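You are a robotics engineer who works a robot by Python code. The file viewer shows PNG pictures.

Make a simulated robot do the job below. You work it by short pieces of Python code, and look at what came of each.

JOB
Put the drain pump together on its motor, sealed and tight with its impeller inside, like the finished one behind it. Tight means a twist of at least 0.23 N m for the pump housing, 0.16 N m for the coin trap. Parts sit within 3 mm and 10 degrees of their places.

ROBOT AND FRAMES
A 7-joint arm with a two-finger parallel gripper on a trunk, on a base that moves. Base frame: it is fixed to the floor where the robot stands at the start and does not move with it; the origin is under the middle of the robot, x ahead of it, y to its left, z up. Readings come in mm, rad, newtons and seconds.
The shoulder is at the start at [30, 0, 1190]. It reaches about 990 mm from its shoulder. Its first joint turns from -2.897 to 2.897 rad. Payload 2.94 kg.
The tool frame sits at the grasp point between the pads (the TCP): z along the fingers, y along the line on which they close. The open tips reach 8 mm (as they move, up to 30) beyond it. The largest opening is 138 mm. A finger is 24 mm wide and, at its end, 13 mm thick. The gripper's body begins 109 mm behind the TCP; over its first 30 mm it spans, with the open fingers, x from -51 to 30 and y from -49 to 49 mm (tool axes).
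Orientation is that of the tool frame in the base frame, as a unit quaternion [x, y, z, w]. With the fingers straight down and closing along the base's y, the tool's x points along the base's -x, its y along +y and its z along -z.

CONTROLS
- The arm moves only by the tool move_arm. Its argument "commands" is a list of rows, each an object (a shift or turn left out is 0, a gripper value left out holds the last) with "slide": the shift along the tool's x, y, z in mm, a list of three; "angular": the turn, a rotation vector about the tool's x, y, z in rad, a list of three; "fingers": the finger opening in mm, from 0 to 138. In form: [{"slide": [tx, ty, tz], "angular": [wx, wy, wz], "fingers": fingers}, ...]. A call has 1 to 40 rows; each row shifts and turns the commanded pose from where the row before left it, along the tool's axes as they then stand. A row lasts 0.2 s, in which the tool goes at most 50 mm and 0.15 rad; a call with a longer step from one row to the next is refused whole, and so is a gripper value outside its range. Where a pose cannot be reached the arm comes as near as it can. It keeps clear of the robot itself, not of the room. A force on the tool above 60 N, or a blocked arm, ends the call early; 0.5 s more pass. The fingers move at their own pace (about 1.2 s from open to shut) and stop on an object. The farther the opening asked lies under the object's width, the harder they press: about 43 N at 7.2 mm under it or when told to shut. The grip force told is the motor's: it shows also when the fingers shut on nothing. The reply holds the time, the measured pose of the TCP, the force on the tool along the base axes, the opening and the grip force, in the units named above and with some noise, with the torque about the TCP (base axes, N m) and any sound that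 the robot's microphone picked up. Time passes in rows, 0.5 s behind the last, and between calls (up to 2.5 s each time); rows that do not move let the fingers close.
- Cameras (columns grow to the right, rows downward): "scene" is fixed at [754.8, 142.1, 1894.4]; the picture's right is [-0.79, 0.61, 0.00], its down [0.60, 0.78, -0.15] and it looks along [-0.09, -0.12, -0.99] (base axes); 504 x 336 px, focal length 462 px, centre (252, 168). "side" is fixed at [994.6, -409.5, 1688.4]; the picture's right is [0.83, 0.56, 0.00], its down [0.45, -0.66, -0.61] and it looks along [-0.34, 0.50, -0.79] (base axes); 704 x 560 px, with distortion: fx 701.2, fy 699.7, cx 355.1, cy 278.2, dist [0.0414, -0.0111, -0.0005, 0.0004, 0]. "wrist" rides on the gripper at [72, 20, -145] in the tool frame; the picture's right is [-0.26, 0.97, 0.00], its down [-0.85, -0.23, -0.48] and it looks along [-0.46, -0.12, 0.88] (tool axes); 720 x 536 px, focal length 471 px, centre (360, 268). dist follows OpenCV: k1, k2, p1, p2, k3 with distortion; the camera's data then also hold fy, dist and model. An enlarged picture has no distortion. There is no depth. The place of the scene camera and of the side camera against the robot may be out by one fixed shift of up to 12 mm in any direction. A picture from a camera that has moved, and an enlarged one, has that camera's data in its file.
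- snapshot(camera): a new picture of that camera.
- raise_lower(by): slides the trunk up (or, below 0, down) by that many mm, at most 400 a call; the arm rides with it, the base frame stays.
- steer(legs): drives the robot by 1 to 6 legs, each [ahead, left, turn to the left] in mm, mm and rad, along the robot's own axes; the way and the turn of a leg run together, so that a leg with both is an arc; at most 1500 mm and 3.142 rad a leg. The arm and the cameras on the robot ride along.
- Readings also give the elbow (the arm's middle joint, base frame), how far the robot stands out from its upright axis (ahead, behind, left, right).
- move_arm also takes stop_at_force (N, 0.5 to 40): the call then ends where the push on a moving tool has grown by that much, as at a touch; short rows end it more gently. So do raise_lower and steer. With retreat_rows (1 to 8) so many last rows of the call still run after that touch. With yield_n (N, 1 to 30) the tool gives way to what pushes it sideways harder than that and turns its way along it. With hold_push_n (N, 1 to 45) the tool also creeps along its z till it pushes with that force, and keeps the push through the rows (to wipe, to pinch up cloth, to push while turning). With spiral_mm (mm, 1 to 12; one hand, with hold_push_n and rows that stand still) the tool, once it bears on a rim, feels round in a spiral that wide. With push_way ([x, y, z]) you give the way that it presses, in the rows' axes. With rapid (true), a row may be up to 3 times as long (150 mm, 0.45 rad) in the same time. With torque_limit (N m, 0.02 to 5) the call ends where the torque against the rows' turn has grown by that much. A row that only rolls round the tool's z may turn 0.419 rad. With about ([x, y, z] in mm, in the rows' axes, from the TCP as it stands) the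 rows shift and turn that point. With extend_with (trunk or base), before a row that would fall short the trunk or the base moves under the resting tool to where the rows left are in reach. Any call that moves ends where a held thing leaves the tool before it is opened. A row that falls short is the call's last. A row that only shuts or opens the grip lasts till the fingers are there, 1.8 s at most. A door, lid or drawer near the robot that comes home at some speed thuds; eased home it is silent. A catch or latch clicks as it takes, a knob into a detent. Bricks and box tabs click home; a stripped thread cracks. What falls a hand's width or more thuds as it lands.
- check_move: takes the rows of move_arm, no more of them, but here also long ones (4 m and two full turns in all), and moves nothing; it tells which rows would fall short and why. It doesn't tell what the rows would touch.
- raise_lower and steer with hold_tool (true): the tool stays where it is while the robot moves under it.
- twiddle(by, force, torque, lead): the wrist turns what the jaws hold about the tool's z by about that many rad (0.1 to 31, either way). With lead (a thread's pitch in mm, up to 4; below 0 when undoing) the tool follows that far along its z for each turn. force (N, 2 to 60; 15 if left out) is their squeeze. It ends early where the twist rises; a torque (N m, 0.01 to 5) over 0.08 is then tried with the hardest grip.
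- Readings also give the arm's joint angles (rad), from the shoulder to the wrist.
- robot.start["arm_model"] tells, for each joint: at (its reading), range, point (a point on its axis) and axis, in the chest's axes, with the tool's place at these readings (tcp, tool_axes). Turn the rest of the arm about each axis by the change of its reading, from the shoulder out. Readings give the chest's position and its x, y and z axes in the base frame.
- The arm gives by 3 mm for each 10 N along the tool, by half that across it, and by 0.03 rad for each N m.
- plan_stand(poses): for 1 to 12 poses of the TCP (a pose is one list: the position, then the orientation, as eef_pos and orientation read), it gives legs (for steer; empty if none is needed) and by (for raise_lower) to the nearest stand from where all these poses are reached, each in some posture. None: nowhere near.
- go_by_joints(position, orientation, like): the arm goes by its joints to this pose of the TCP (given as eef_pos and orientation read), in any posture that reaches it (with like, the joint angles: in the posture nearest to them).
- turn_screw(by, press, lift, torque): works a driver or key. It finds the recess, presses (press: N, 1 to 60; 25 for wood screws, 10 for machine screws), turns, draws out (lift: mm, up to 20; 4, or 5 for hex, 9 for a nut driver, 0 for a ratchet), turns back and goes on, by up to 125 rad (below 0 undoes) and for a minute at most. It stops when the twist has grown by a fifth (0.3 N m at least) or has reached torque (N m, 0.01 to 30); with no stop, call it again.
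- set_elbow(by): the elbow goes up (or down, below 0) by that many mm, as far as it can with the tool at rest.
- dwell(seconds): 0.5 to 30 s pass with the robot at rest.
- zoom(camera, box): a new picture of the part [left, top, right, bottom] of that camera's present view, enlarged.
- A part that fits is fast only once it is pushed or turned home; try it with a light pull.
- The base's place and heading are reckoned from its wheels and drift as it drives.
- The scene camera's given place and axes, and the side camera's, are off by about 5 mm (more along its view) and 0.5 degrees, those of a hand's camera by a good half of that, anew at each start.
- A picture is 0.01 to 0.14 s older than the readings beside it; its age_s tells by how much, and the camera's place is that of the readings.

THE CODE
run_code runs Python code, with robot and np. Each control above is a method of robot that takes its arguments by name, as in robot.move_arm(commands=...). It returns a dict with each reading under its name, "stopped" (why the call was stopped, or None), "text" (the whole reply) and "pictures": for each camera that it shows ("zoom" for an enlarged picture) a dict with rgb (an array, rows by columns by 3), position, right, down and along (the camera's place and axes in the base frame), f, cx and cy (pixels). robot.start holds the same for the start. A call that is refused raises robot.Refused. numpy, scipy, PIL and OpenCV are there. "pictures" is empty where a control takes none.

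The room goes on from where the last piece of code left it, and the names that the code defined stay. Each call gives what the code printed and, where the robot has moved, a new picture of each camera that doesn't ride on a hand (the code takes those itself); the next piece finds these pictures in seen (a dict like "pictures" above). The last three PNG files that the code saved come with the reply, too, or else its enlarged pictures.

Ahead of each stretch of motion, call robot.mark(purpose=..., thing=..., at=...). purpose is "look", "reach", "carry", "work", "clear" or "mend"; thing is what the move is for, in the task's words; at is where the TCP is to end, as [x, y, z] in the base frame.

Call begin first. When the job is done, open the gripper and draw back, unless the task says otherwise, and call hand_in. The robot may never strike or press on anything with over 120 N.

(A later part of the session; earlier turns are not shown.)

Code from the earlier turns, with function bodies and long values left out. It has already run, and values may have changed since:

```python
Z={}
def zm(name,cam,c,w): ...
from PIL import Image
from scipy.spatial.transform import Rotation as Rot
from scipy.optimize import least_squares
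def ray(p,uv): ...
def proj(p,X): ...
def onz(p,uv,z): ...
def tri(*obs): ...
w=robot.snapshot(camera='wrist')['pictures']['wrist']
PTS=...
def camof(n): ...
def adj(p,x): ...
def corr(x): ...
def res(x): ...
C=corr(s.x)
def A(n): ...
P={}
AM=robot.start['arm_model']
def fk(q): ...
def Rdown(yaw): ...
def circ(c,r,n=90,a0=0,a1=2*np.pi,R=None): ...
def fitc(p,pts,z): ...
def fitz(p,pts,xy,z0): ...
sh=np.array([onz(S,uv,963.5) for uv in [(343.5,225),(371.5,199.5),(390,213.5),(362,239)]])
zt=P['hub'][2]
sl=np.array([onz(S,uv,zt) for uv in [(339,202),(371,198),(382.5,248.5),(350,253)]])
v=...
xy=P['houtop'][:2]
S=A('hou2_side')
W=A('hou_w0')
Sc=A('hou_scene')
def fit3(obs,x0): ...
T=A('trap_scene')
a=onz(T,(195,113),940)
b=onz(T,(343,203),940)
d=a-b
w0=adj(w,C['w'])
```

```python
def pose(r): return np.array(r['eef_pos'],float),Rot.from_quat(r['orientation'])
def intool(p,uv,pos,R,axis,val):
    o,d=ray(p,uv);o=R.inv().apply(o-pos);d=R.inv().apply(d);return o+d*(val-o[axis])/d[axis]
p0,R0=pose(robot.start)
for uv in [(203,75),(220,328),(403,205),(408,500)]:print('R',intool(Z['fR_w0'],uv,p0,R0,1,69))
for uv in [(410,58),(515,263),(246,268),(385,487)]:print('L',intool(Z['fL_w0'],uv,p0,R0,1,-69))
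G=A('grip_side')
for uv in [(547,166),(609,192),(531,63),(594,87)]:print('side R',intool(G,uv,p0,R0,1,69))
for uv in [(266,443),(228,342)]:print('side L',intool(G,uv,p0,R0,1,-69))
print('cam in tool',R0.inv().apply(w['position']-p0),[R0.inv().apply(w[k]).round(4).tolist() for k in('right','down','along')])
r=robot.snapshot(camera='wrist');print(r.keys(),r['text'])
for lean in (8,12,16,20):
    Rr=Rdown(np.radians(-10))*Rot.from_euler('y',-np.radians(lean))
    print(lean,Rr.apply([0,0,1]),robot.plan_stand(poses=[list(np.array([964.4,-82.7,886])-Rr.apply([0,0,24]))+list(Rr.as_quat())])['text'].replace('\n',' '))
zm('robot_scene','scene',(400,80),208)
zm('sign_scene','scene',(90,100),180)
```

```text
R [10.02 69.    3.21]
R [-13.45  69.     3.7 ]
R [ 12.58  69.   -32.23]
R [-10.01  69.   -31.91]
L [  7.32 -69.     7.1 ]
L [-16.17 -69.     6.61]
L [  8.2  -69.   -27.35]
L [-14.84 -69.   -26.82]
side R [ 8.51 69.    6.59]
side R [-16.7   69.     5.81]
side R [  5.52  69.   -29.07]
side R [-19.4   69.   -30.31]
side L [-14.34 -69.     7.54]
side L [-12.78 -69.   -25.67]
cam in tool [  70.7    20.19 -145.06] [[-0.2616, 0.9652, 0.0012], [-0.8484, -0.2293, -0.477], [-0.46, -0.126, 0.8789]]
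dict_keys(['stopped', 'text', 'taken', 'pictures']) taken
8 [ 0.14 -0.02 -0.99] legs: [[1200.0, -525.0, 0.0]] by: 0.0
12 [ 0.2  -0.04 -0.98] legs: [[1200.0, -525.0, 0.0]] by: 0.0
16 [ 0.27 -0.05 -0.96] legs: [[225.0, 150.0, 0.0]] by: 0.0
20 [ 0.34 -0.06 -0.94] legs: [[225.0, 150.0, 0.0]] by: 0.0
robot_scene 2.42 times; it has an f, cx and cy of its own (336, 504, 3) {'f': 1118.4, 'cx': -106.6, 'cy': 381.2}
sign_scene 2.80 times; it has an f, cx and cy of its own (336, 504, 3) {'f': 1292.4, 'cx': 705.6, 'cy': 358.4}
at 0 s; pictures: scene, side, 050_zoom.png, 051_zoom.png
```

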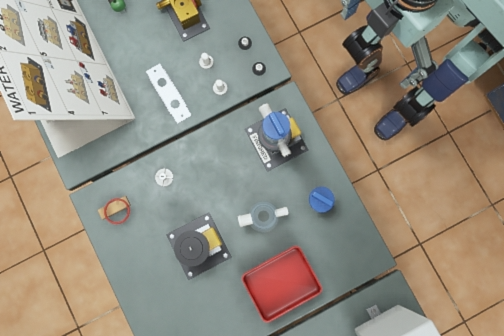

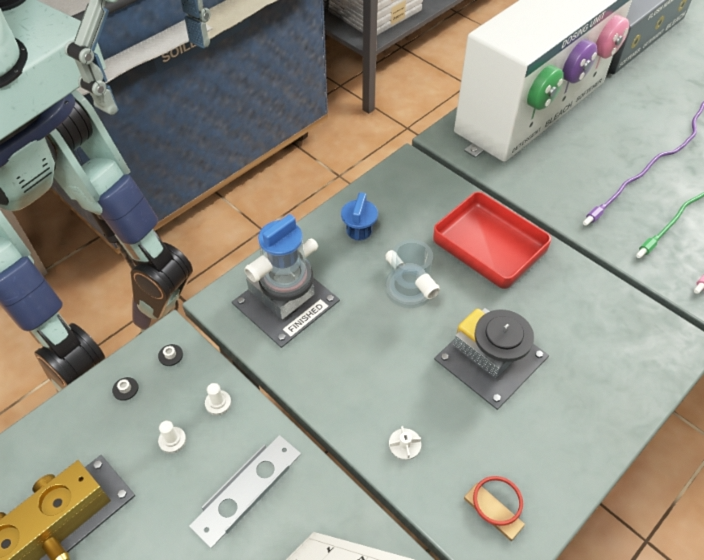

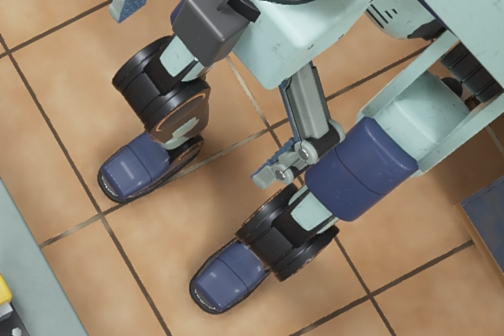

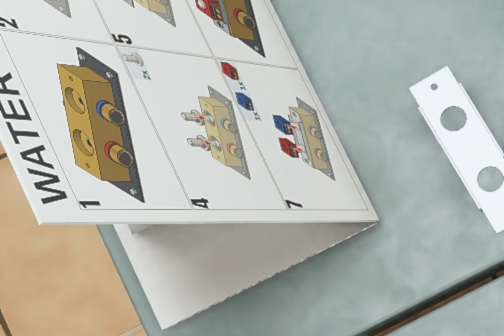

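```python
U=np.array([np.cos(np.radians(-10)),np.sin(np.radians(-10)),0]);V=np.array([-U[1],U[0],0]);UP=np.array([0,0,1.])
def show(r):
    print({k:r.get(k) for k in('stopped','time','eef_pos','orientation','force','ft_torque','gripper_width','grasp_force','joint angles')})
robot.mark(purpose='reach',thing='seal ring',at=[958,-82,908])
r=robot.steer(legs=[[213,110,0]]);print(r['text']);last=r
w1=robot.snapshot(camera='wrist')['pictures']['wrist'];Image.fromarray(w1['rgb']).save('w1.png')
print({k:v for k,v in w1.items() if k!='rgb'})
```

```text
time: 2.0
eef_pos: [615.0, 133.1, 1178.8]
orientation: [0.001, 1.0, 0.001, 0.0]
force: [-0.3, 0.1, -0.4]
ft_torque: [0.02, 0.0, 0.03]
gripper_width: 137.9
grasp_force: 0.0
joint angles: [0.284, 0.023, 0.356, 1.932, -0.009, 1.189, 0.075]
elbow: [279.6, 110.4, 1551.0]
trunk travel left (down, up): [-411.0, 43.0]
robot x, y, heading: [206.6, 112.3, -0.003]
stands out: [460.0, 283.0, 283.0, 283.0]
chest position: [206.2, 108.8, 1190.1]
chest axes: [[1.0, -0.0021, -0.0003], [0.0021, 1.0, -0.0001], [0.0003, 0.0001, 1.0]]
{'position': array([ 543.6,  151.8, 1323.4]), 'right': array([ 0.26,  0.96, -0.  ]), 'down': array([ 0.85, -0.23,  0.48]), 'along': array([ 0.46, -0.13, -0.88]), 'f': 471.2, 'cx': 360.0, 'cy': 268.0, 'age_s': 0.08}
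at 2 s; pictures: scene, side, w1.png
```

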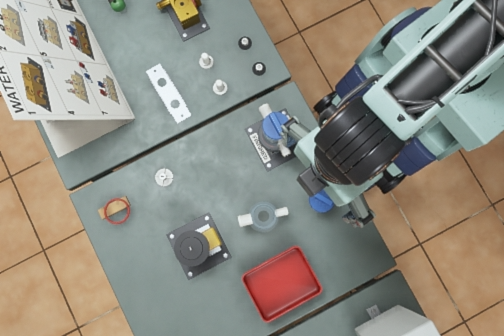

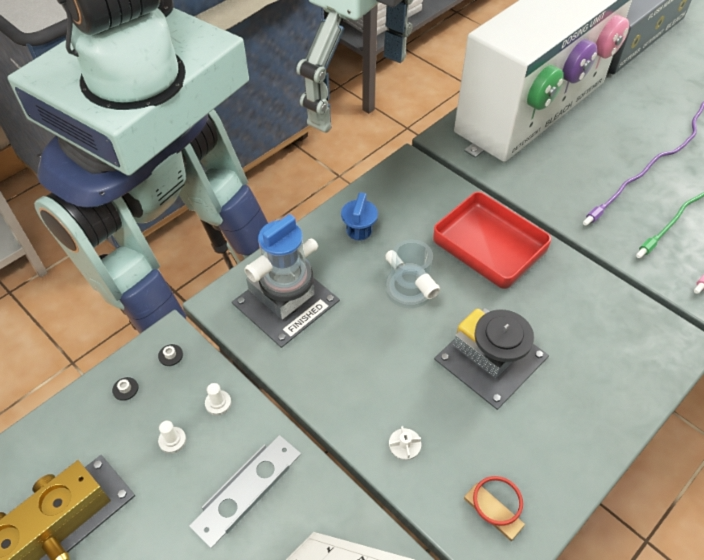

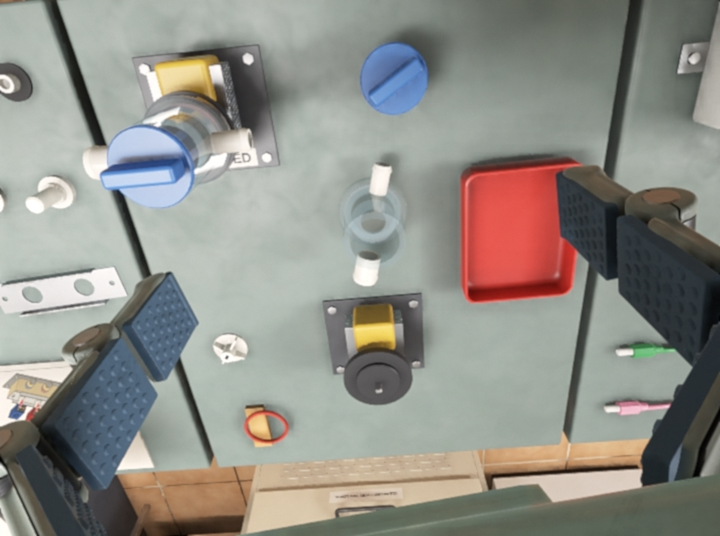

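```python
POSE={'w0':pose(robot.start),'w1':pose(last)}
JQ={'w0':robot.start,'w1':last}
zm('mot_w1','wrist',(375,349),170)
zm('imp_w1','wrist',(250,390),170)
zm('fin_w1','wrist',(185,125),240)
for n in('mot_w1','imp_w1','fin_w1'):print(Z[n]['position'],Z[n]['along'].tolist())
```

```text
mot_w1 4.23 times; it has an f, cx and cy of its own (536, 720, 3) {'f': 1994.8, 'cx': 296.5, 'cy': -74.9}
imp_w1 4.23 times; it has an f, cx and cy of its own (536, 720, 3) {'f': 1994.8, 'cx': 825.7, 'cy': -248.5}
fin_w1 3.00 times; it has an f, cx and cy of its own (536, 720, 3) {'f': 1413.5, 'cx': 885.0, 'cy': 697.0}
[ 543.6  151.8 1323.4] [0.4589, -0.1256, -0.8796]
[ 543.6  151.8 1323.4] [0.4589, -0.1256, -0.8796]
[ 543.6  151.8 1323.4] [0.4589, -0.1256, -0.8796]
at 2 s; pictures: 056_zoom.png, 057_zoom.png, 058_zoom.png
```

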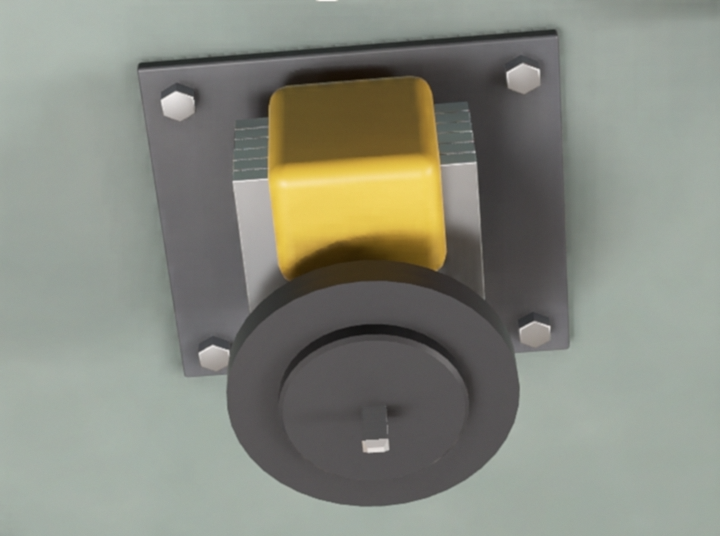

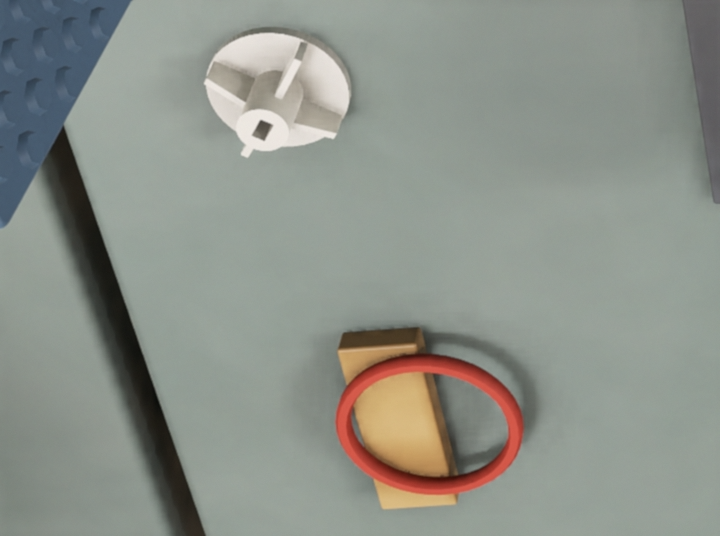

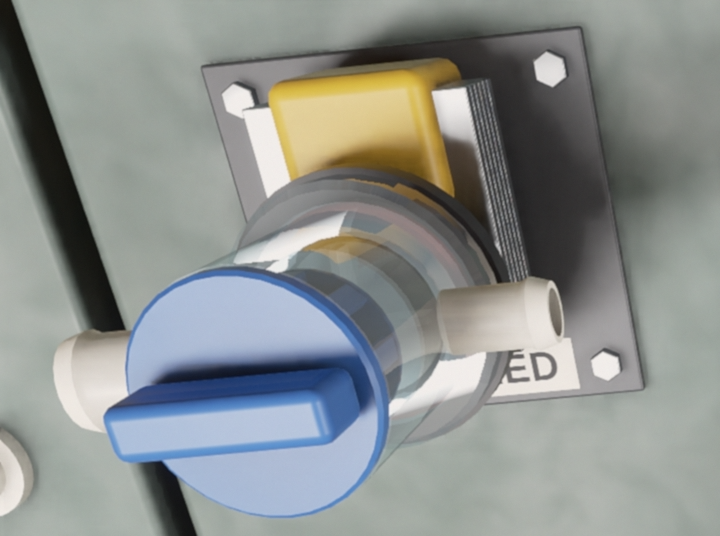

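```python
zm('hou_w1','wrist',(373,224),180)
zm('trap_w1','wrist',(394,78),120)
```

```text
hou_w1 4.00 times; it has an f, cx and cy of its own (536, 720, 3) {'f': 1884.6, 'cx': 308.0, 'cy': 444.0}
trap_w1 5.99 times; it has an f, cx and cy of its own (536, 720, 3) {'f': 2824.8, 'cx': 156.2, 'cy': 1407.1}
at 2 s; pictures: 059_zoom.png, 060_zoom.png
```

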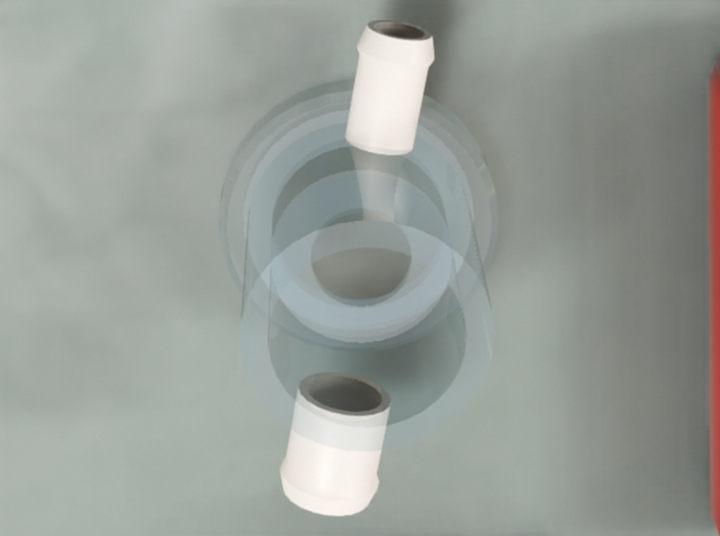

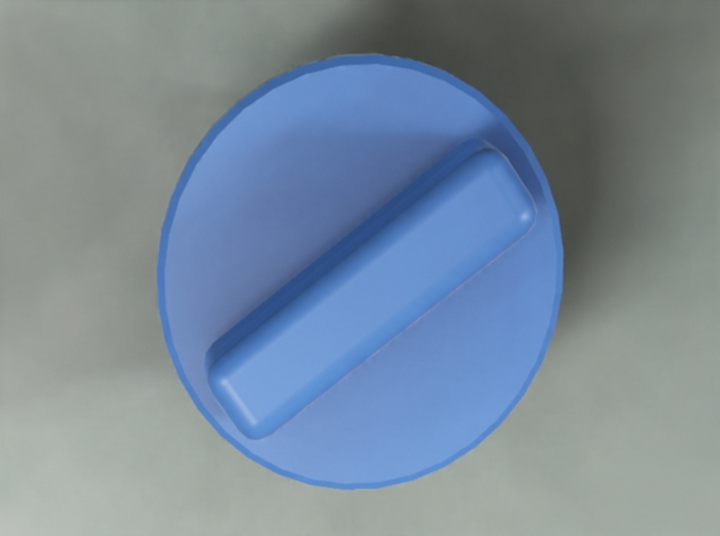

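```python
add={'shaft':[('mot_w1',(375.5,449))],'hub':[('imp_w1',(262.5,130))],'mcL':[('mot_w1',(138,69))],'mcT':[('mot_w1',(558,35))],'mcB':[('mot_w1',(184,377))],'mcR':[('mot_w1',(569,349))],
'mbL':[('mot_w1',(177.5,106.5))],'mbT':[('mot_w1',(524,79))],'mbB':[('mot_w1',(214.5,357))],'mbR':[('mot_w1',(535,334))],
'fcL':[('fin_w1',(201,66))],'fcT':[('fin_w1',(581,27))],'fcR':[('fin_w1',(644,390))],'fbT':[('fin_w1',(549,69))],'fbR':[('fin_w1',(606,365.5))],'fbL':[('fin_w1',(237.5,100.5))],
'blk1':[('imp_w1',(418,343))],'blk2':[('imp_w1',(338,349))],'blk3':[('imp_w1',(382,509))],'blk4':[('imp_w1',(457,504))],'houtop':[('hou_w1',(367,337))]}
for k,v in add.items():PTS[k]=PTS[k]+v
PTS['ring']=[('ring_side',(367,251)),('ring_scene',(259.5,177)),('imp_w1',(430,423.5))]
PTS['trapbar']=[('hou_side',(225,99)),('trap_scene',(268,158)),('trap_w1',(374,295))]
PTS['part']=[('hou2_side',(340.5,282.5)),('hou_w0',(355.5,251.5)),('hou_scene',(255.5,169.5)),('hou_w1',(361.5,253.5))]
PTS['houtop']=[('hou2_side',(354,141.5)),('hou_scene',(256,172)),('hou_w0',(422,392)),('hou_w1',(367,338))]
CT=np.array([72,20,-145.])
_a=np.array([-0.4600,-0.1255,0.8790]);_a/=np.linalg.norm(_a);_r=np.array([_a[1],-_a[0],0]);_r/=np.linalg.norm(_r)
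RCT=np.stack([_r,np.cross(_a,_r),_a],1)
for k,p in(('w0',w),('w1',w1)):
    pp,RR=POSE[k];print(RR.inv().apply(p['position']-pp),[RR.inv().apply(p[j]).round(4).tolist() for j in('right','down','along')])
def camof(n): return n.split('_')[-1]
def toolcam(p,he):
    q=dict(p);R=Rot.from_rotvec(he[3:]).as_matrix()@RCT
    q['position']=CT+he[:3];q['right'],q['down'],q['along']=R.T;return q
VIEWS=['w0','w1']
FING=[('fR_w0',(203,75),(11.5,69,0)),('fR_w0',(220,328),(-11.5,69,0)),('fR_w0',(403,205),(11.5,69,1)),('fR_w0',(408,500),(-11.5,69,1)),
('fL_w0',(410,58),(11.5,-69,0)),('fL_w0',(515,263),(-11.5,-69,0)),('fL_w0',(246,268),(11.5,-69,1)),('fL_w0',(385,487),(-11.5,-69,1))]
EXTRA=[]
def unpack(x):
    C={'side':np.r_[x[0:3]+x[18:21],x[3:6]],'scene':np.r_[x[6:9]+x[18:21],x[9:12]],'he':x[12:18]}
    for i,v in enumerate(VIEWS):
        R=POSE[v][1];n=x[23+6*i:29+6*i]
        C[v]=np.r_[R.apply(x[12:15]),R.apply(x[15:18])]+n
    return C
def BA():
    global C,P
    sig=np.r_[[4,4,6],[.006]*3,[4,4,7],[.006]*3,[2]*3,[.004]*3,[6]*3,[0.8,3],[3,3,.5,.001,.001,.004],list([.5]*3+[.001]*3)*(len(VIEWS)-1)]
    def res(x):
        C=unpack(x);out=[];cache={};XX={}
        for n,obs in PTS.items():
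            for a,_ in obs:
                if a not in cache:cache[a]=adj(Z[a],C[camof(a)])
            ob=[(cache[a],uv) for a,uv in obs]
            X,_=tri(*ob);XX[n]=X
            for p,uv in ob: out+=list((proj(p,X)-uv)/p['f']*np.linalg.norm(X-p['position'])/0.35)
        for a,uv,(fx,fy,k) in FING:
            p=toolcam(Z[a],C['he']);X=np.array([fx,fy,7.2+x[21]-k*(35+x[22])])
            out+=list((proj(p,X)-uv)/p['f']*np.linalg.norm(X-p['position'])/0.5)
        for grp in(['mcL','mcB','mcR','mcT','fcL','fcB','fcR','fcT'],['mbL','mbB','mbR','mbT','fbL','fbB','fbR','fbT']):
            z=np.array([XX[g][2] for g in grp]);out+=list((z-z.mean())/0.5)
        for f in EXTRA: out+=list(f(C,XX))
        return np.r_[out,x/sig]
    s=least_squares(res,np.zeros(len(sig)),x_scale=sig,loss='soft_l1',f_scale=2)
    C=unpack(s.x);print('cost',s.cost,'tip',s.x[21:23])
    for k,v in C.items():print(k,v[:3],np.degrees(v[3:]))
    P={}
    for n,obs in PTS.items():
        P[n],e=tri(*[(A(a),uv) for a,uv in obs])
        if n[:2] not in('fc','fb','mb'):print(n,P[n],e)
BA()
def rows_from(ps,Rs,fs):
    rows=[]
    for i in range(1,len(ps)):
        row={'slide':[float(v) for v in Rs[i-1].inv().apply(ps[i]-ps[i-1])],'angular':[float(v) for v in (Rs[i-1].inv()*Rs[i]).as_rotvec()]}
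        if fs[i] is not None:row['fingers']=float(fs[i])
        rows.append(row)
    return rows
def path(start,pts,R1=None,fingers=None,step=32,rstep=0.12,rnd=40,rspan=(0,1),frow=0,rv=None):
    p0,R0=start;W=[np.array(p0,float)]+[np.array(p,float) for p in pts]
    D=[W[0]]
    for i in range(1,len(W)-1):
        a=W[i-1]-W[i];b=W[i+1]-W[i];la=np.linalg.norm(a);lb=np.linalg.norm(b)
        qa=W[i]+a/la*min(rnd,la/2);qb=W[i]+b/lb*min(rnd,lb/2)
        D+=[(1-t)**2*qa+2*t*(1-t)*W[i]+t*t*qb for t in np.linspace(0,1,15)]
    D.append(W[-1]);D=np.array(D);s=np.r_[0,np.cumsum(np.linalg.norm(np.diff(D,axis=0),axis=1)+1e-9)]
    if rv is None: rv=np.zeros(3) if R1 is None else (R1*R0.inv()).as_rotvec()
    need=max(s[-1]/step,np.linalg.norm(rv)/rstep/(rspan[1]-rspan[0]))
    for n in range(2,41):
        v=np.minimum(1,np.minimum(np.arange(1,n+1)/3,np.arange(n,0,-1)/4))
        if v.sum()>=need:break
    t=np.r_[0,np.cumsum(v)/v.sum()]
    ps=np.stack([np.interp(t*s[-1],s,D[:,k]) for k in range(3)],1)
    Rs=[Rot.from_rotvec(rv*np.clip((u-rspan[0])/(rspan[1]-rspan[0]),0,1))*R0 for u in t]
    return rows_from(ps,Rs,[fingers if i>frow else None for i in range(len(t))])
for lean in(12,14,16,18,20):
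    Rr=Rdown(np.radians(-10))*Rot.from_euler('y',-np.radians(lean))
    g=P['ring']-Rr.apply([4,0,24])
    rows=path(pose(last),[g+[-60,30,170],g+[0,0,50],g],Rr,fingers=74,rspan=(0,.8))
    print(lean,g,len(rows),robot.check_move(commands=rows)['text'])
```

```text
[  70.7    20.19 -145.06] [[-0.2616, 0.9652, 0.0012], [-0.8484, -0.2293, -0.477], [-0.46, -0.126, 0.8789]]
[  71.44   18.85 -144.56] [[-0.2622, 0.965, 0.0019], [-0.8488, -0.2297, -0.4762], [-0.4592, -0.1264, 0.8793]]
cost 51.90275396291828 tip [-0.33 -1.9 ]
side [-10.3    1.8  -12.19] [-0.13  0.08  0.23]
scene [-9.76 -0.93 -2.8 ] [-0.17 -0.74 -0.17]
he [ 0.71 -1.39  1.64] [-0.22  0.13  0.19]
w0 [-3.7  -3.72 -1.79] [ 0.23  0.15 -0.32]
w1 [-0.59 -1.32 -1.47] [ 0.22  0.1  -0.18]
shaft [866.9   81.07 967.05] [0.3  0.38 0.13]
hub [831.14 -83.68 901.39] [0.11 0.23 0.02 0.14]
mcL [799.41  38.04 884.4 ] [0.03 0.19 0.34 0.36]
mcB [901.2   19.88 884.78] [0.12 0.56 0.34 0.26]
mcR [920.41 126.72 884.99] [0.28 0.34 0.25 0.11]
mcT [818.82 145.26 884.6 ] [0.06 0.04 0.09]
houtop [712.01 118.93 954.68] [0.99 1.57 0.34 0.9 ]
blk1 [925.62 -78.28 888.17] [0.26 0.25 0.17 0.11]
blk2 [ 921.37 -101.65  888.46] [0.25 0.2  0.21 0.08]
blk3 [ 987.05 -113.64  888.95] [0.15 0.16 0.11]
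blk4 [991.14 -90.52 888.84] [0.13 0.15 0.17]
ring [955.03 -85.1  890.99] [0.26 0.25 0.24]
trapbar [594.08 165.79 942.64] [0.07 0.27 0.29]
part [711.08 118.42 911.49] [0.27 0.23 0.31 0.59]
12 [953.97 -84.91 915.3 ] 20 every row is in reach
14 [953.14 -84.76 915.25] 20 every row is in reach
16 [952.3  -84.62 915.17] 20 every row is in reach
18 [951.48 -84.47 915.06] 20 every row is in reach
20 [950.65 -84.32 914.92] 20 every row is in reach
at 2 s; pictures: scene, side
```

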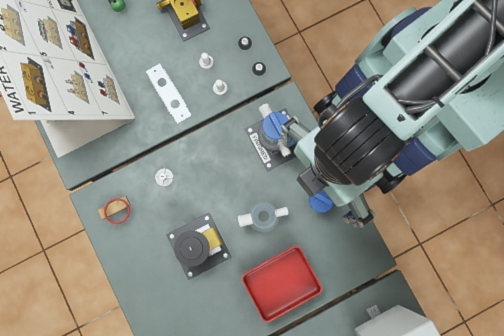

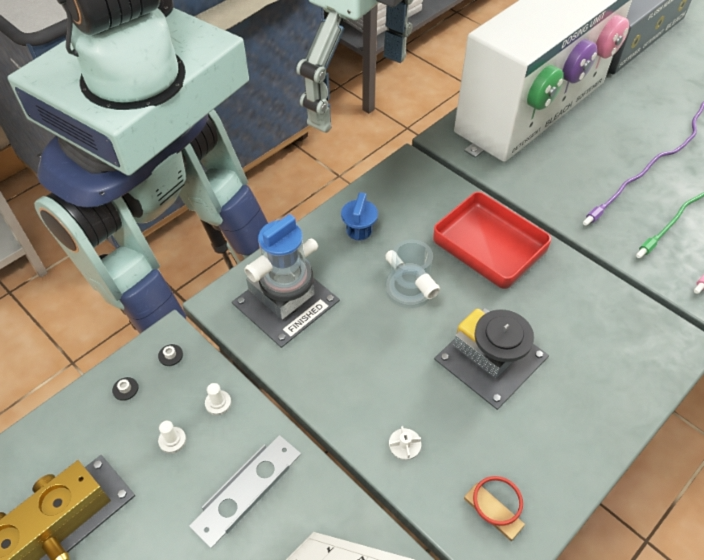

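```python
def mv(rows,**k):
    global last
    last=robot.move_arm(commands=rows,**k);print(last['text'].split('elbow')[0].replace('\n','; '), '| trunk',last.get('trunk travel left (down, up)'));return last
def snap(name):
    p=robot.snapshot(camera='wrist')['pictures']['wrist'];Z['full_'+name]=p;POSE[name]=pose(last);JQ[name]=last
    Image.fromarray(p['rgb']).save(name+'.png');return p
def zat(name,X,wd):
    v=camof(name)
    cam=v if v in('side','scene') else 'wrist'
    if cam=='wrist':
        R=POSE[v][1];p=adj(Z['full_'+v],np.r_[R.apply(C['he'][:3]),R.apply(C['he'][3:])])
    else:p=adj(robot.start['pictures'][cam],C[cam])
    H,Wd=p['rgb'].shape[:2];c=proj(p,X);h=wd*H/Wd
    c=[float(np.clip(c[0],wd/2,Wd-wd/2)),float(np.clip(c[1],h/2+.01,H-h/2-.01))]
    z=zm(name,cam,c,wd);Image.fromarray(z['rgb']).save(name+'.png');return z
Rring=Rdown(np.radians(-10))*Rot.from_euler('y',-np.radians(14))
g=P['ring']-Rring.apply([4,0,24])
robot.mark(purpose='reach',thing='seal ring',at=g.tolist())
mv(path(pose(last),[g+[-60,30,160],g+[0,0,32]],Rring,fingers=72,rspan=(0,.85),rnd=90,step=36))
print('target',g+[0,0,32],Rring.as_quat().round(4).tolist())
snap('w2')
zat('ring_w2',P['ring']+[0,0,15],330)
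zat('r2_side',P['ring']+[0,0,20],130)
```

```text
time: 5.9; eef_pos: [953.4, -85.9, 947.5]; orientation: [0.086, 0.989, -0.011, 0.122]; force: [0.5, 0.1, 0.4]; ft_torque: [-0.02, 0.0, 0.0]; gripper_width: 72.2; grasp_force: 0.2; joint angles: [0.339, 1.134, 0.168, 0.833, -0.152, 0.941, -0.038];  | trunk [-411.0, 43.0]
target [953.14 -84.76 947.25] [0.0865, 0.9888, -0.0106, 0.1214]
ring_w2 2.18 times; it has an f, cx and cy of its own (536, 720, 3) {'f': 1027.8, 'cx': 361.5, 'cy': 420.2}
r2_side 5.45 times; it has an f, cx and cy of its own (563, 704, 3) {'f': 3819.3, 'cx': -432.7, 'cy': -885.5}
at 6 s; pictures: scene, side, w2.png, ring_w2.png, r2_side.png
```

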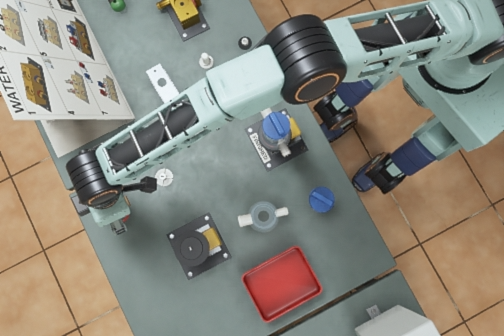

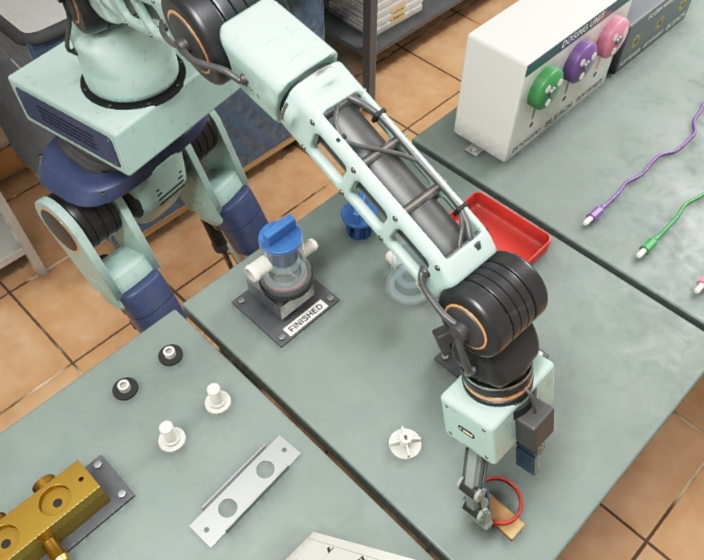

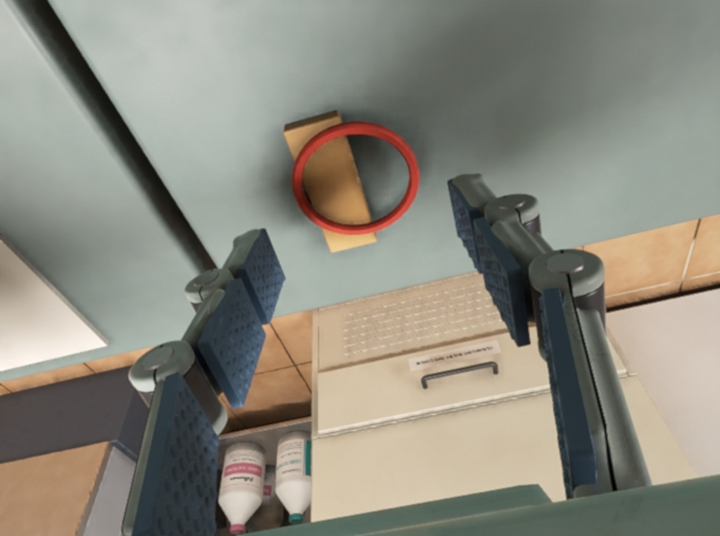

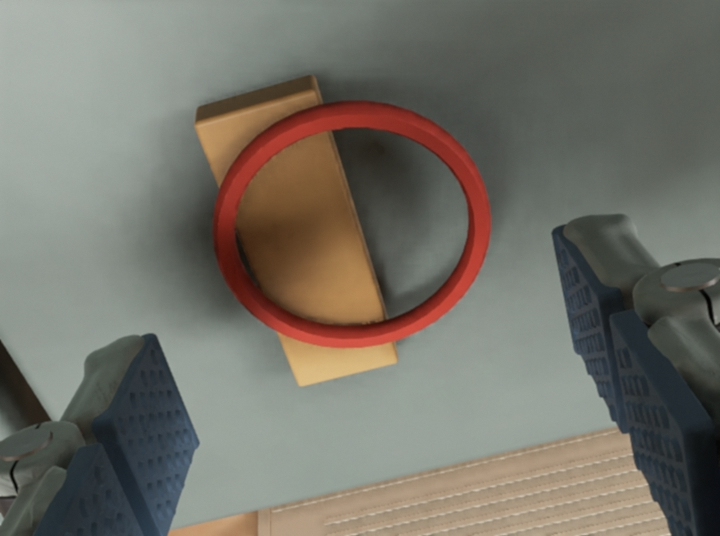

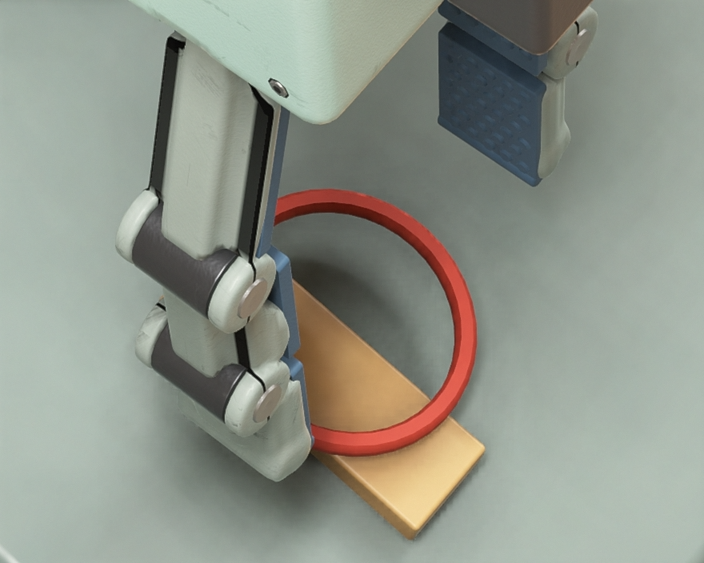

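```python
VIEWS.append('w2')
for k,uv in {'blk1':(314,89),'blk2':(195,123),'blk3':(299,387),'blk4':(397,362)}.items():PTS[k].append(('ring_w2',uv))
del PTS['houtop']
BA()
W=A('ring_w2')
ringpts=[(213,232),(357,101),(492,217),(347,347),(270,326),(430,325),(260,134),(450,135)]
print('ring out',fitc(W,ringpts,P['blk3'][2]+2.7),'in',fitc(W,[(235,230),(357,128),(469,217),(349,325)],P['blk3'][2]+2.7))
def tl(n,uv,axis,val):
    o,d=ray(toolcam(Z[n],C['he']),uv);return o+d*(val-o[axis])/d[axis]
for uv in[(552,232),(574,347)]:print('R',tl('ring_w2',uv,1,36.1))
for uv in[(156,335),(199,442)]:print('L',tl('ring_w2',uv,1,-36.1))
print('byx',tl('ring_w2',(552,232),0,11.5),tl('ring_w2',(574,347),0,-11.5),tl('ring_w2',(156,335),0,11.5),tl('ring_w2',(199,442),0,-11.5))
pp,RR=POSE['w2']
for a,b in[((552,232),(439,121)),((574,347),(534,185)),((199,442),(314,444))]:
    X,e=tri((W,a),(A('r2_side'),b));print(X,e,RR.inv().apply(X-pp))
zm('fR_w2','wrist',(475,205),120);zm('fL_w2','wrist',(255,272),140)
```

```text
cost 39.630639437592045 tip [-0.36 -1.9 ]
side [-7.96 -1.38 -8.8 ] [-0.2   0.04  0.21]
scene [-5.64  0.64  1.02] [-0.27 -0.6  -0.21]
he [ 0.74 -1.32  1.63] [-0.21  0.12  0.21]
w0 [-5.18 -4.33 -1.8 ] [ 0.2   0.14 -0.33]
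w1 [-0.54 -1.37 -1.37] [ 0.21  0.09 -0.2 ]
w2 [-0.62 -1.12 -1.81] [ 0.28  0.08 -0.15]
shaft [869.3   80.47 964.8 ] [0.19 0.2  0.07]
hub [833.18 -85.44 898.72] [0.09 0.19 0.02 0.13]
mcL [801.29  37.1  881.52] [0.07 0.16 0.34 0.35]
mcB [903.75  18.8  881.96] [0.13 0.58 0.35 0.27]
mcR [923.13 126.34 882.13] [0.28 0.36 0.27 0.13]
mcT [820.94 145.05 881.6 ] [0.05 0.07 0.11]
blk1 [928.27 -80.11 885.44] [0.2  0.31 0.19 0.16 0.31]
blk2 [ 924.01 -103.51  885.71] [0.23 0.23 0.24 0.03 0.15]
blk3 [ 990.15 -115.59  886.27] [0.17 0.12 0.07 0.17]
blk4 [994.24 -92.38 886.16] [0.13 0.22 0.16 0.08]
ring [957.9  -86.89 888.29] [0.26 0.23 0.24]
trapbar [594.63 165.86 939.92] [0.19 0.28 0.23]
part [712.42 118.07 908.69] [0.25 0.21 0.39 0.6 ]
ring out (array([957.95, -86.57,  28.39]), np.float64(0.22882450964682732)) in (array([957.45, -86.46,  23.25]), np.float64(0.44098056441989186))
R [10.15 36.1  28.61]
R [-12.81  36.1   29.38]
L [ 11.14 -36.1   26.32]
L [-11.67 -36.1   26.18]
byx [11.5  35.72 24.91] [-11.5   35.83  26.74] [ 11.5  -35.78  25.34] [-11.5  -35.99  25.85]
[955.81 -49.75 918.5 ] [0.14 0.14] [10.79 36.05 27.16]
[978.17 -53.42 922.95] [0.35 0.35] [-12.26  36.29  28.36]
[ 966.   -125.51  922.73] [0.02 0.02] [-12.64 -36.82  28.74]
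fR_w2 5.99 times; it has an f, cx and cy of its own (536, 720, 3) {'f': 2824.8, 'cx': -329.5, 'cy': 645.7}
fL_w2 5.14 times; it has an f, cx and cy of its own (536, 720, 3) {'f': 2423.1, 'cx': 900.0, 'cy': 247.4}
at 6 s; pictures: 072_zoom.png, 073_zoom.png
```

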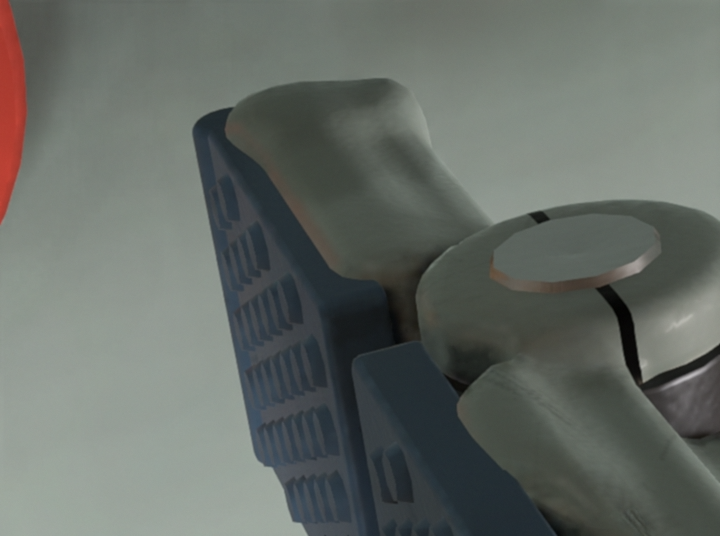

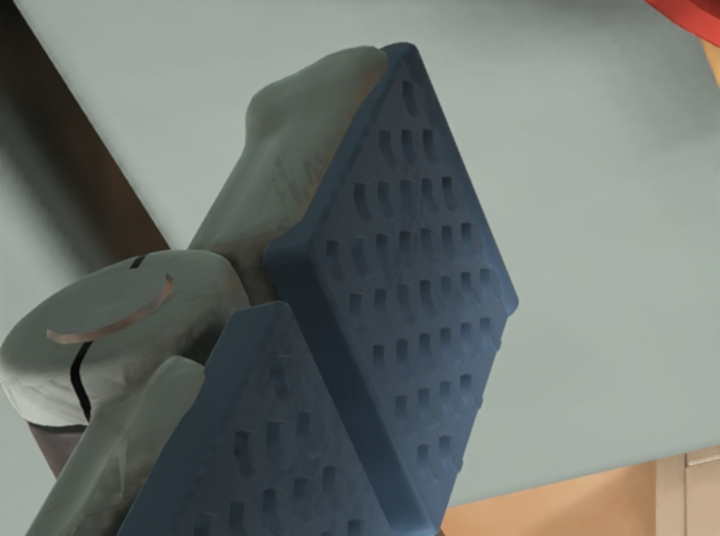

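```python
def bestpose(v):
    if v in C:p=adj(Z['full_'+v],C[v])
    else:
        R=POSE[v][1];p=adj(Z['full_'+v],np.r_[R.apply(C['he'][:3]),R.apply(C['he'][3:])])
    t=toolcam(p,C['he'])
    Rw=np.stack([p['right'],p['down'],p['along']],1);Rt=np.stack([t['right'],t['down'],t['along']],1)
    R=Rot.from_matrix(Rw@Rt.T);return p['position']-R.apply(t['position']),R
bp=bestpose('w2');print(bp[0],bp[1].as_quat().round(4).tolist())
ringc=np.array([957.8,-86.6,888.5])
g=ringc-Rring.apply([4,0,25.5])
robot.mark(purpose='reach',thing='seal ring',at=g.tolist())
mv(path(bp,[g+[0,0,14],g],None,step=12,rnd=6)+[{},{'fingers':54.5}])
print(g)
snap('w3');zat('ring_w3',ringc,300);zat('r3_side',ringc+[0,0,10],110)
```

```text
[953.37 -85.96 947.22] [0.0857, 0.9889, -0.0099, 0.1213]
time: 7.8; eef_pos: [954.1, -87.4, 914.8]; orientation: [0.086, 0.989, -0.011, 0.123]; force: [-0.7, 0.6, 1.2]; mean force: [0.16, 0.08, -0.03]; ft_torque: [-0.01, 0.01, 0.04]; gripper_width: 55.5; grasp_force: 5.5; joint angles: [0.335, 1.19, 0.161, 0.817, -0.154, 0.899, -0.04];  | trunk [-411.0, 43.0]
[955.55 -86.2  914.21]
ring_w3 2.40 times; it has an f, cx and cy of its own (536, 720, 3) {'f': 1130.8, 'cx': 352.8, 'cy': 380.2}
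r3_side 6.44 times; it has an f, cx and cy of its own (563, 704, 3) {'f': 4513.2, 'cx': -566.4, 'cy': -1116.7}
at 8 s; pictures: scene, side, w3.png, ring_w3.png, r3_side.png
```

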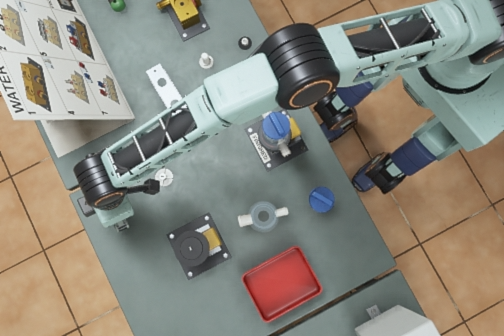

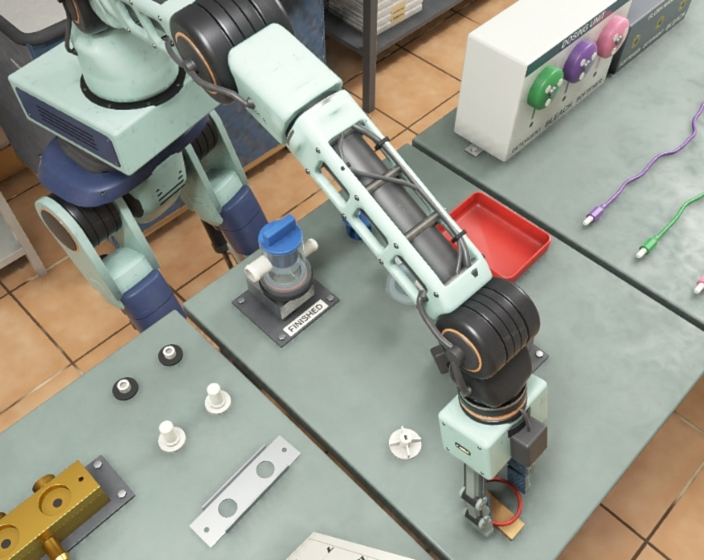

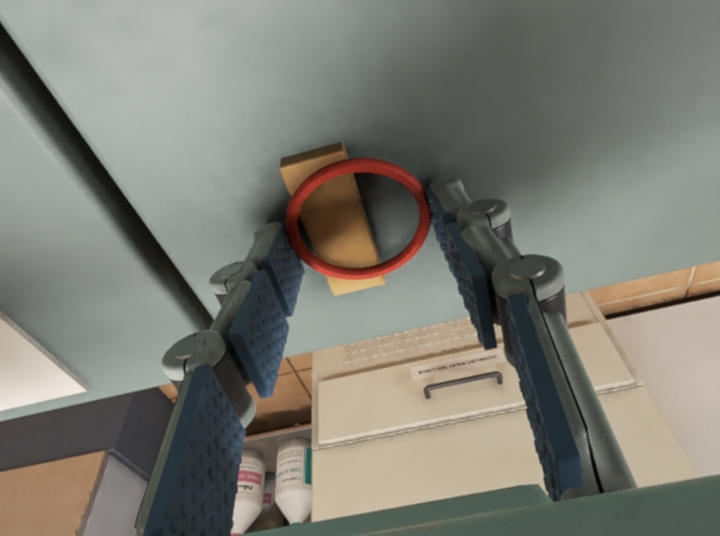

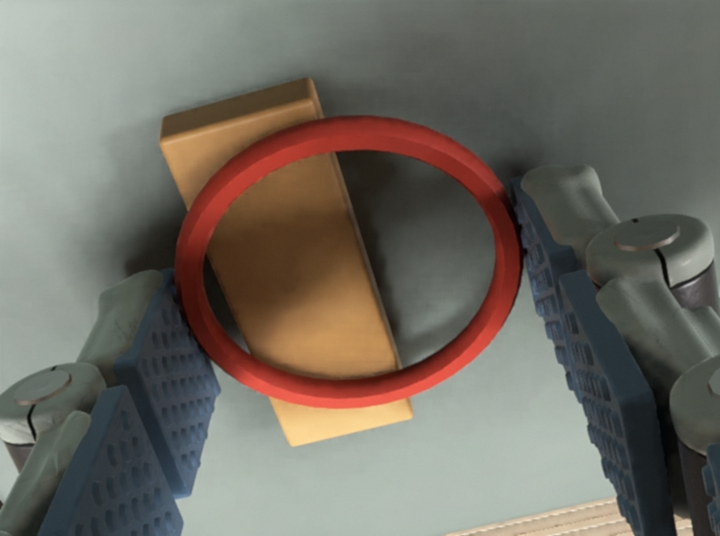

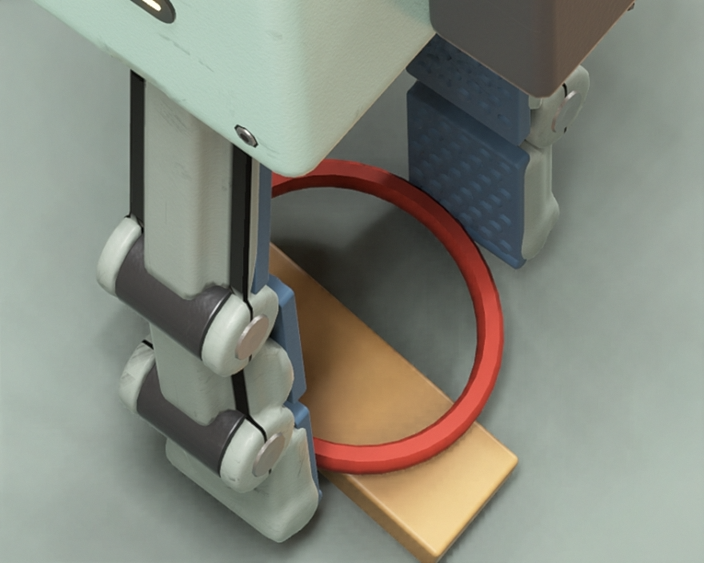

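```python
RIN=np.array([3.5,0,25.7])
t=np.r_[P['shaft'][:2],966]-Rring.apply(RIN)
robot.mark(purpose='carry',thing='seal ring',at=(t-[0,0,14]).tolist())
s0=(np.array(g)*.5+pose(last)[0]*.5,Rring)
mv(path(s0,[s0[0]+[0,0,110],t+[0,0,32],t],None,step=26,rnd=55)+[{},{}])
print(t)
snap('w4');zat('ring_w4',P['shaft']+[0,0,-15],330);zat('r4_side',P['shaft'],120)
```

```text
time: 11.3; eef_pos: [867.5, 82.4, 990.8]; orientation: [0.086, 0.989, -0.011, 0.122]; force: [0.2, 0.1, -0.3]; mean force: [-0.19, -0.38, -0.62]; ft_torque: [0.01, 0.0, 0.0]; gripper_width: 55.5; grasp_force: 6.0; joint angles: [0.122, 0.73, 0.145, 1.484, -0.204, 0.7, 0.288];  | trunk [-411.0, 43.0]
[866.52  80.96 991.78]
ring_w4 2.18 times; it has an f, cx and cy of its own (536, 720, 3) {'f': 1027.8, 'cx': 370.7, 'cy': 419.1}
r4_side 5.89 times; it has an f, cx and cy of its own (563, 704, 3) {'f': 4131.0, 'cx': -535.9, 'cy': 4.6}
at 11 s; pictures: scene, side, w4.png, ring_w4.png, r4_side.png
```

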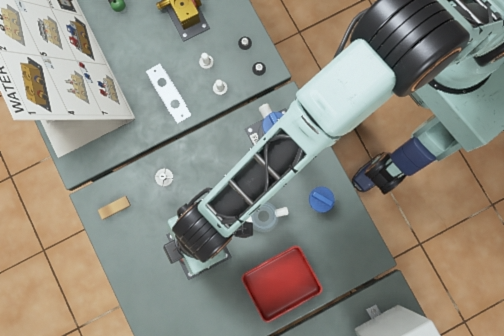

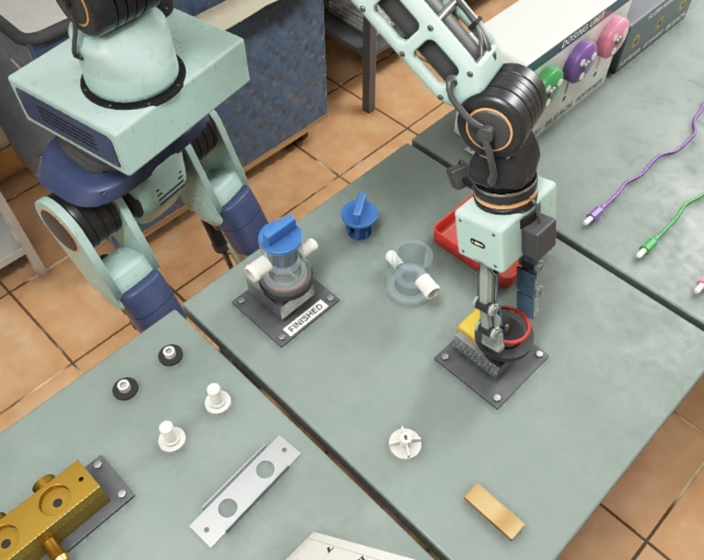

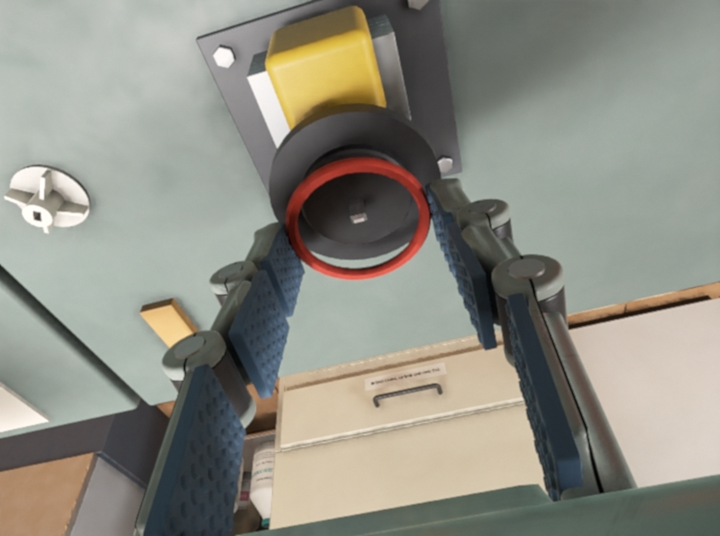

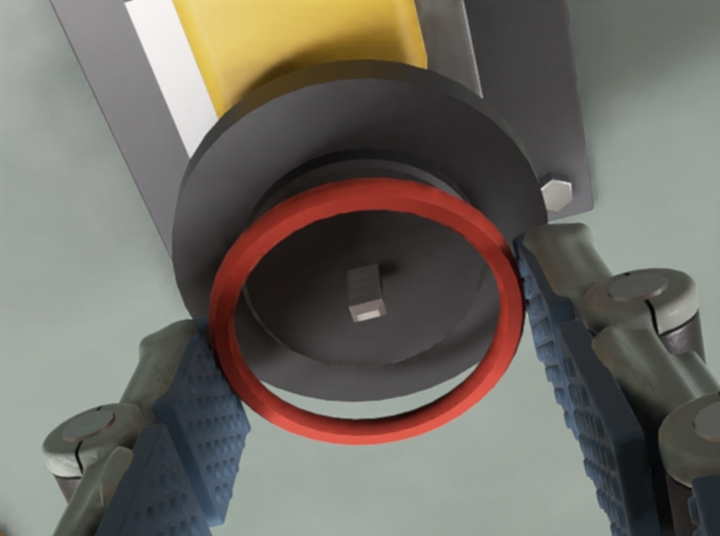

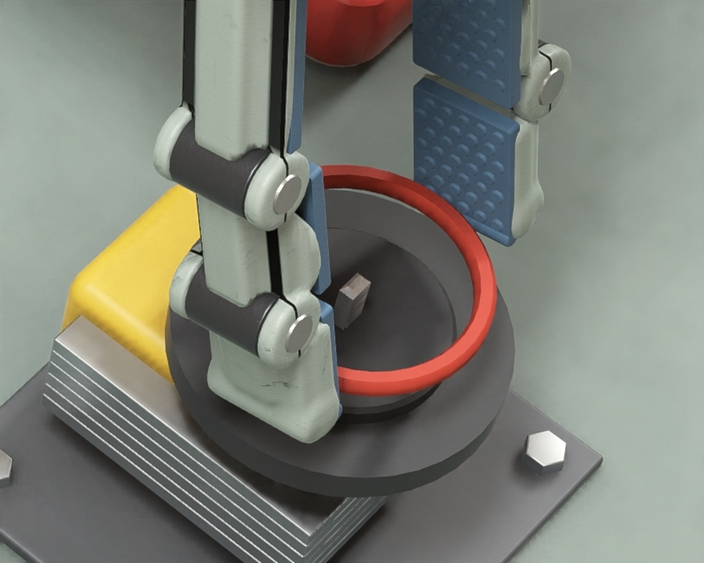

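```python
zm('imp_w4','wrist',(60,200),120)
zm('plate_w4','wrist',(250,45),120)
zm('shaft_w4','wrist',(358,212),90)
```

```text
imp_w4 5.99 times; it has an f, cx and cy of its own (536, 720, 3) {'f': 2824.8, 'cx': 2158.4, 'cy': 675.7}
plate_w4 5.99 times; it has an f, cx and cy of its own (536, 720, 3) {'f': 2824.8, 'cx': 1019.5, 'cy': 1605.0}
shaft_w4 8.00 times; it has an f, cx and cy of its own (536, 720, 3) {'f': 3769.2, 'cx': 376.0, 'cy': 716.0}
at 11 s; pictures: 084_zoom.png, 085_zoom.png, 086_zoom.png
```

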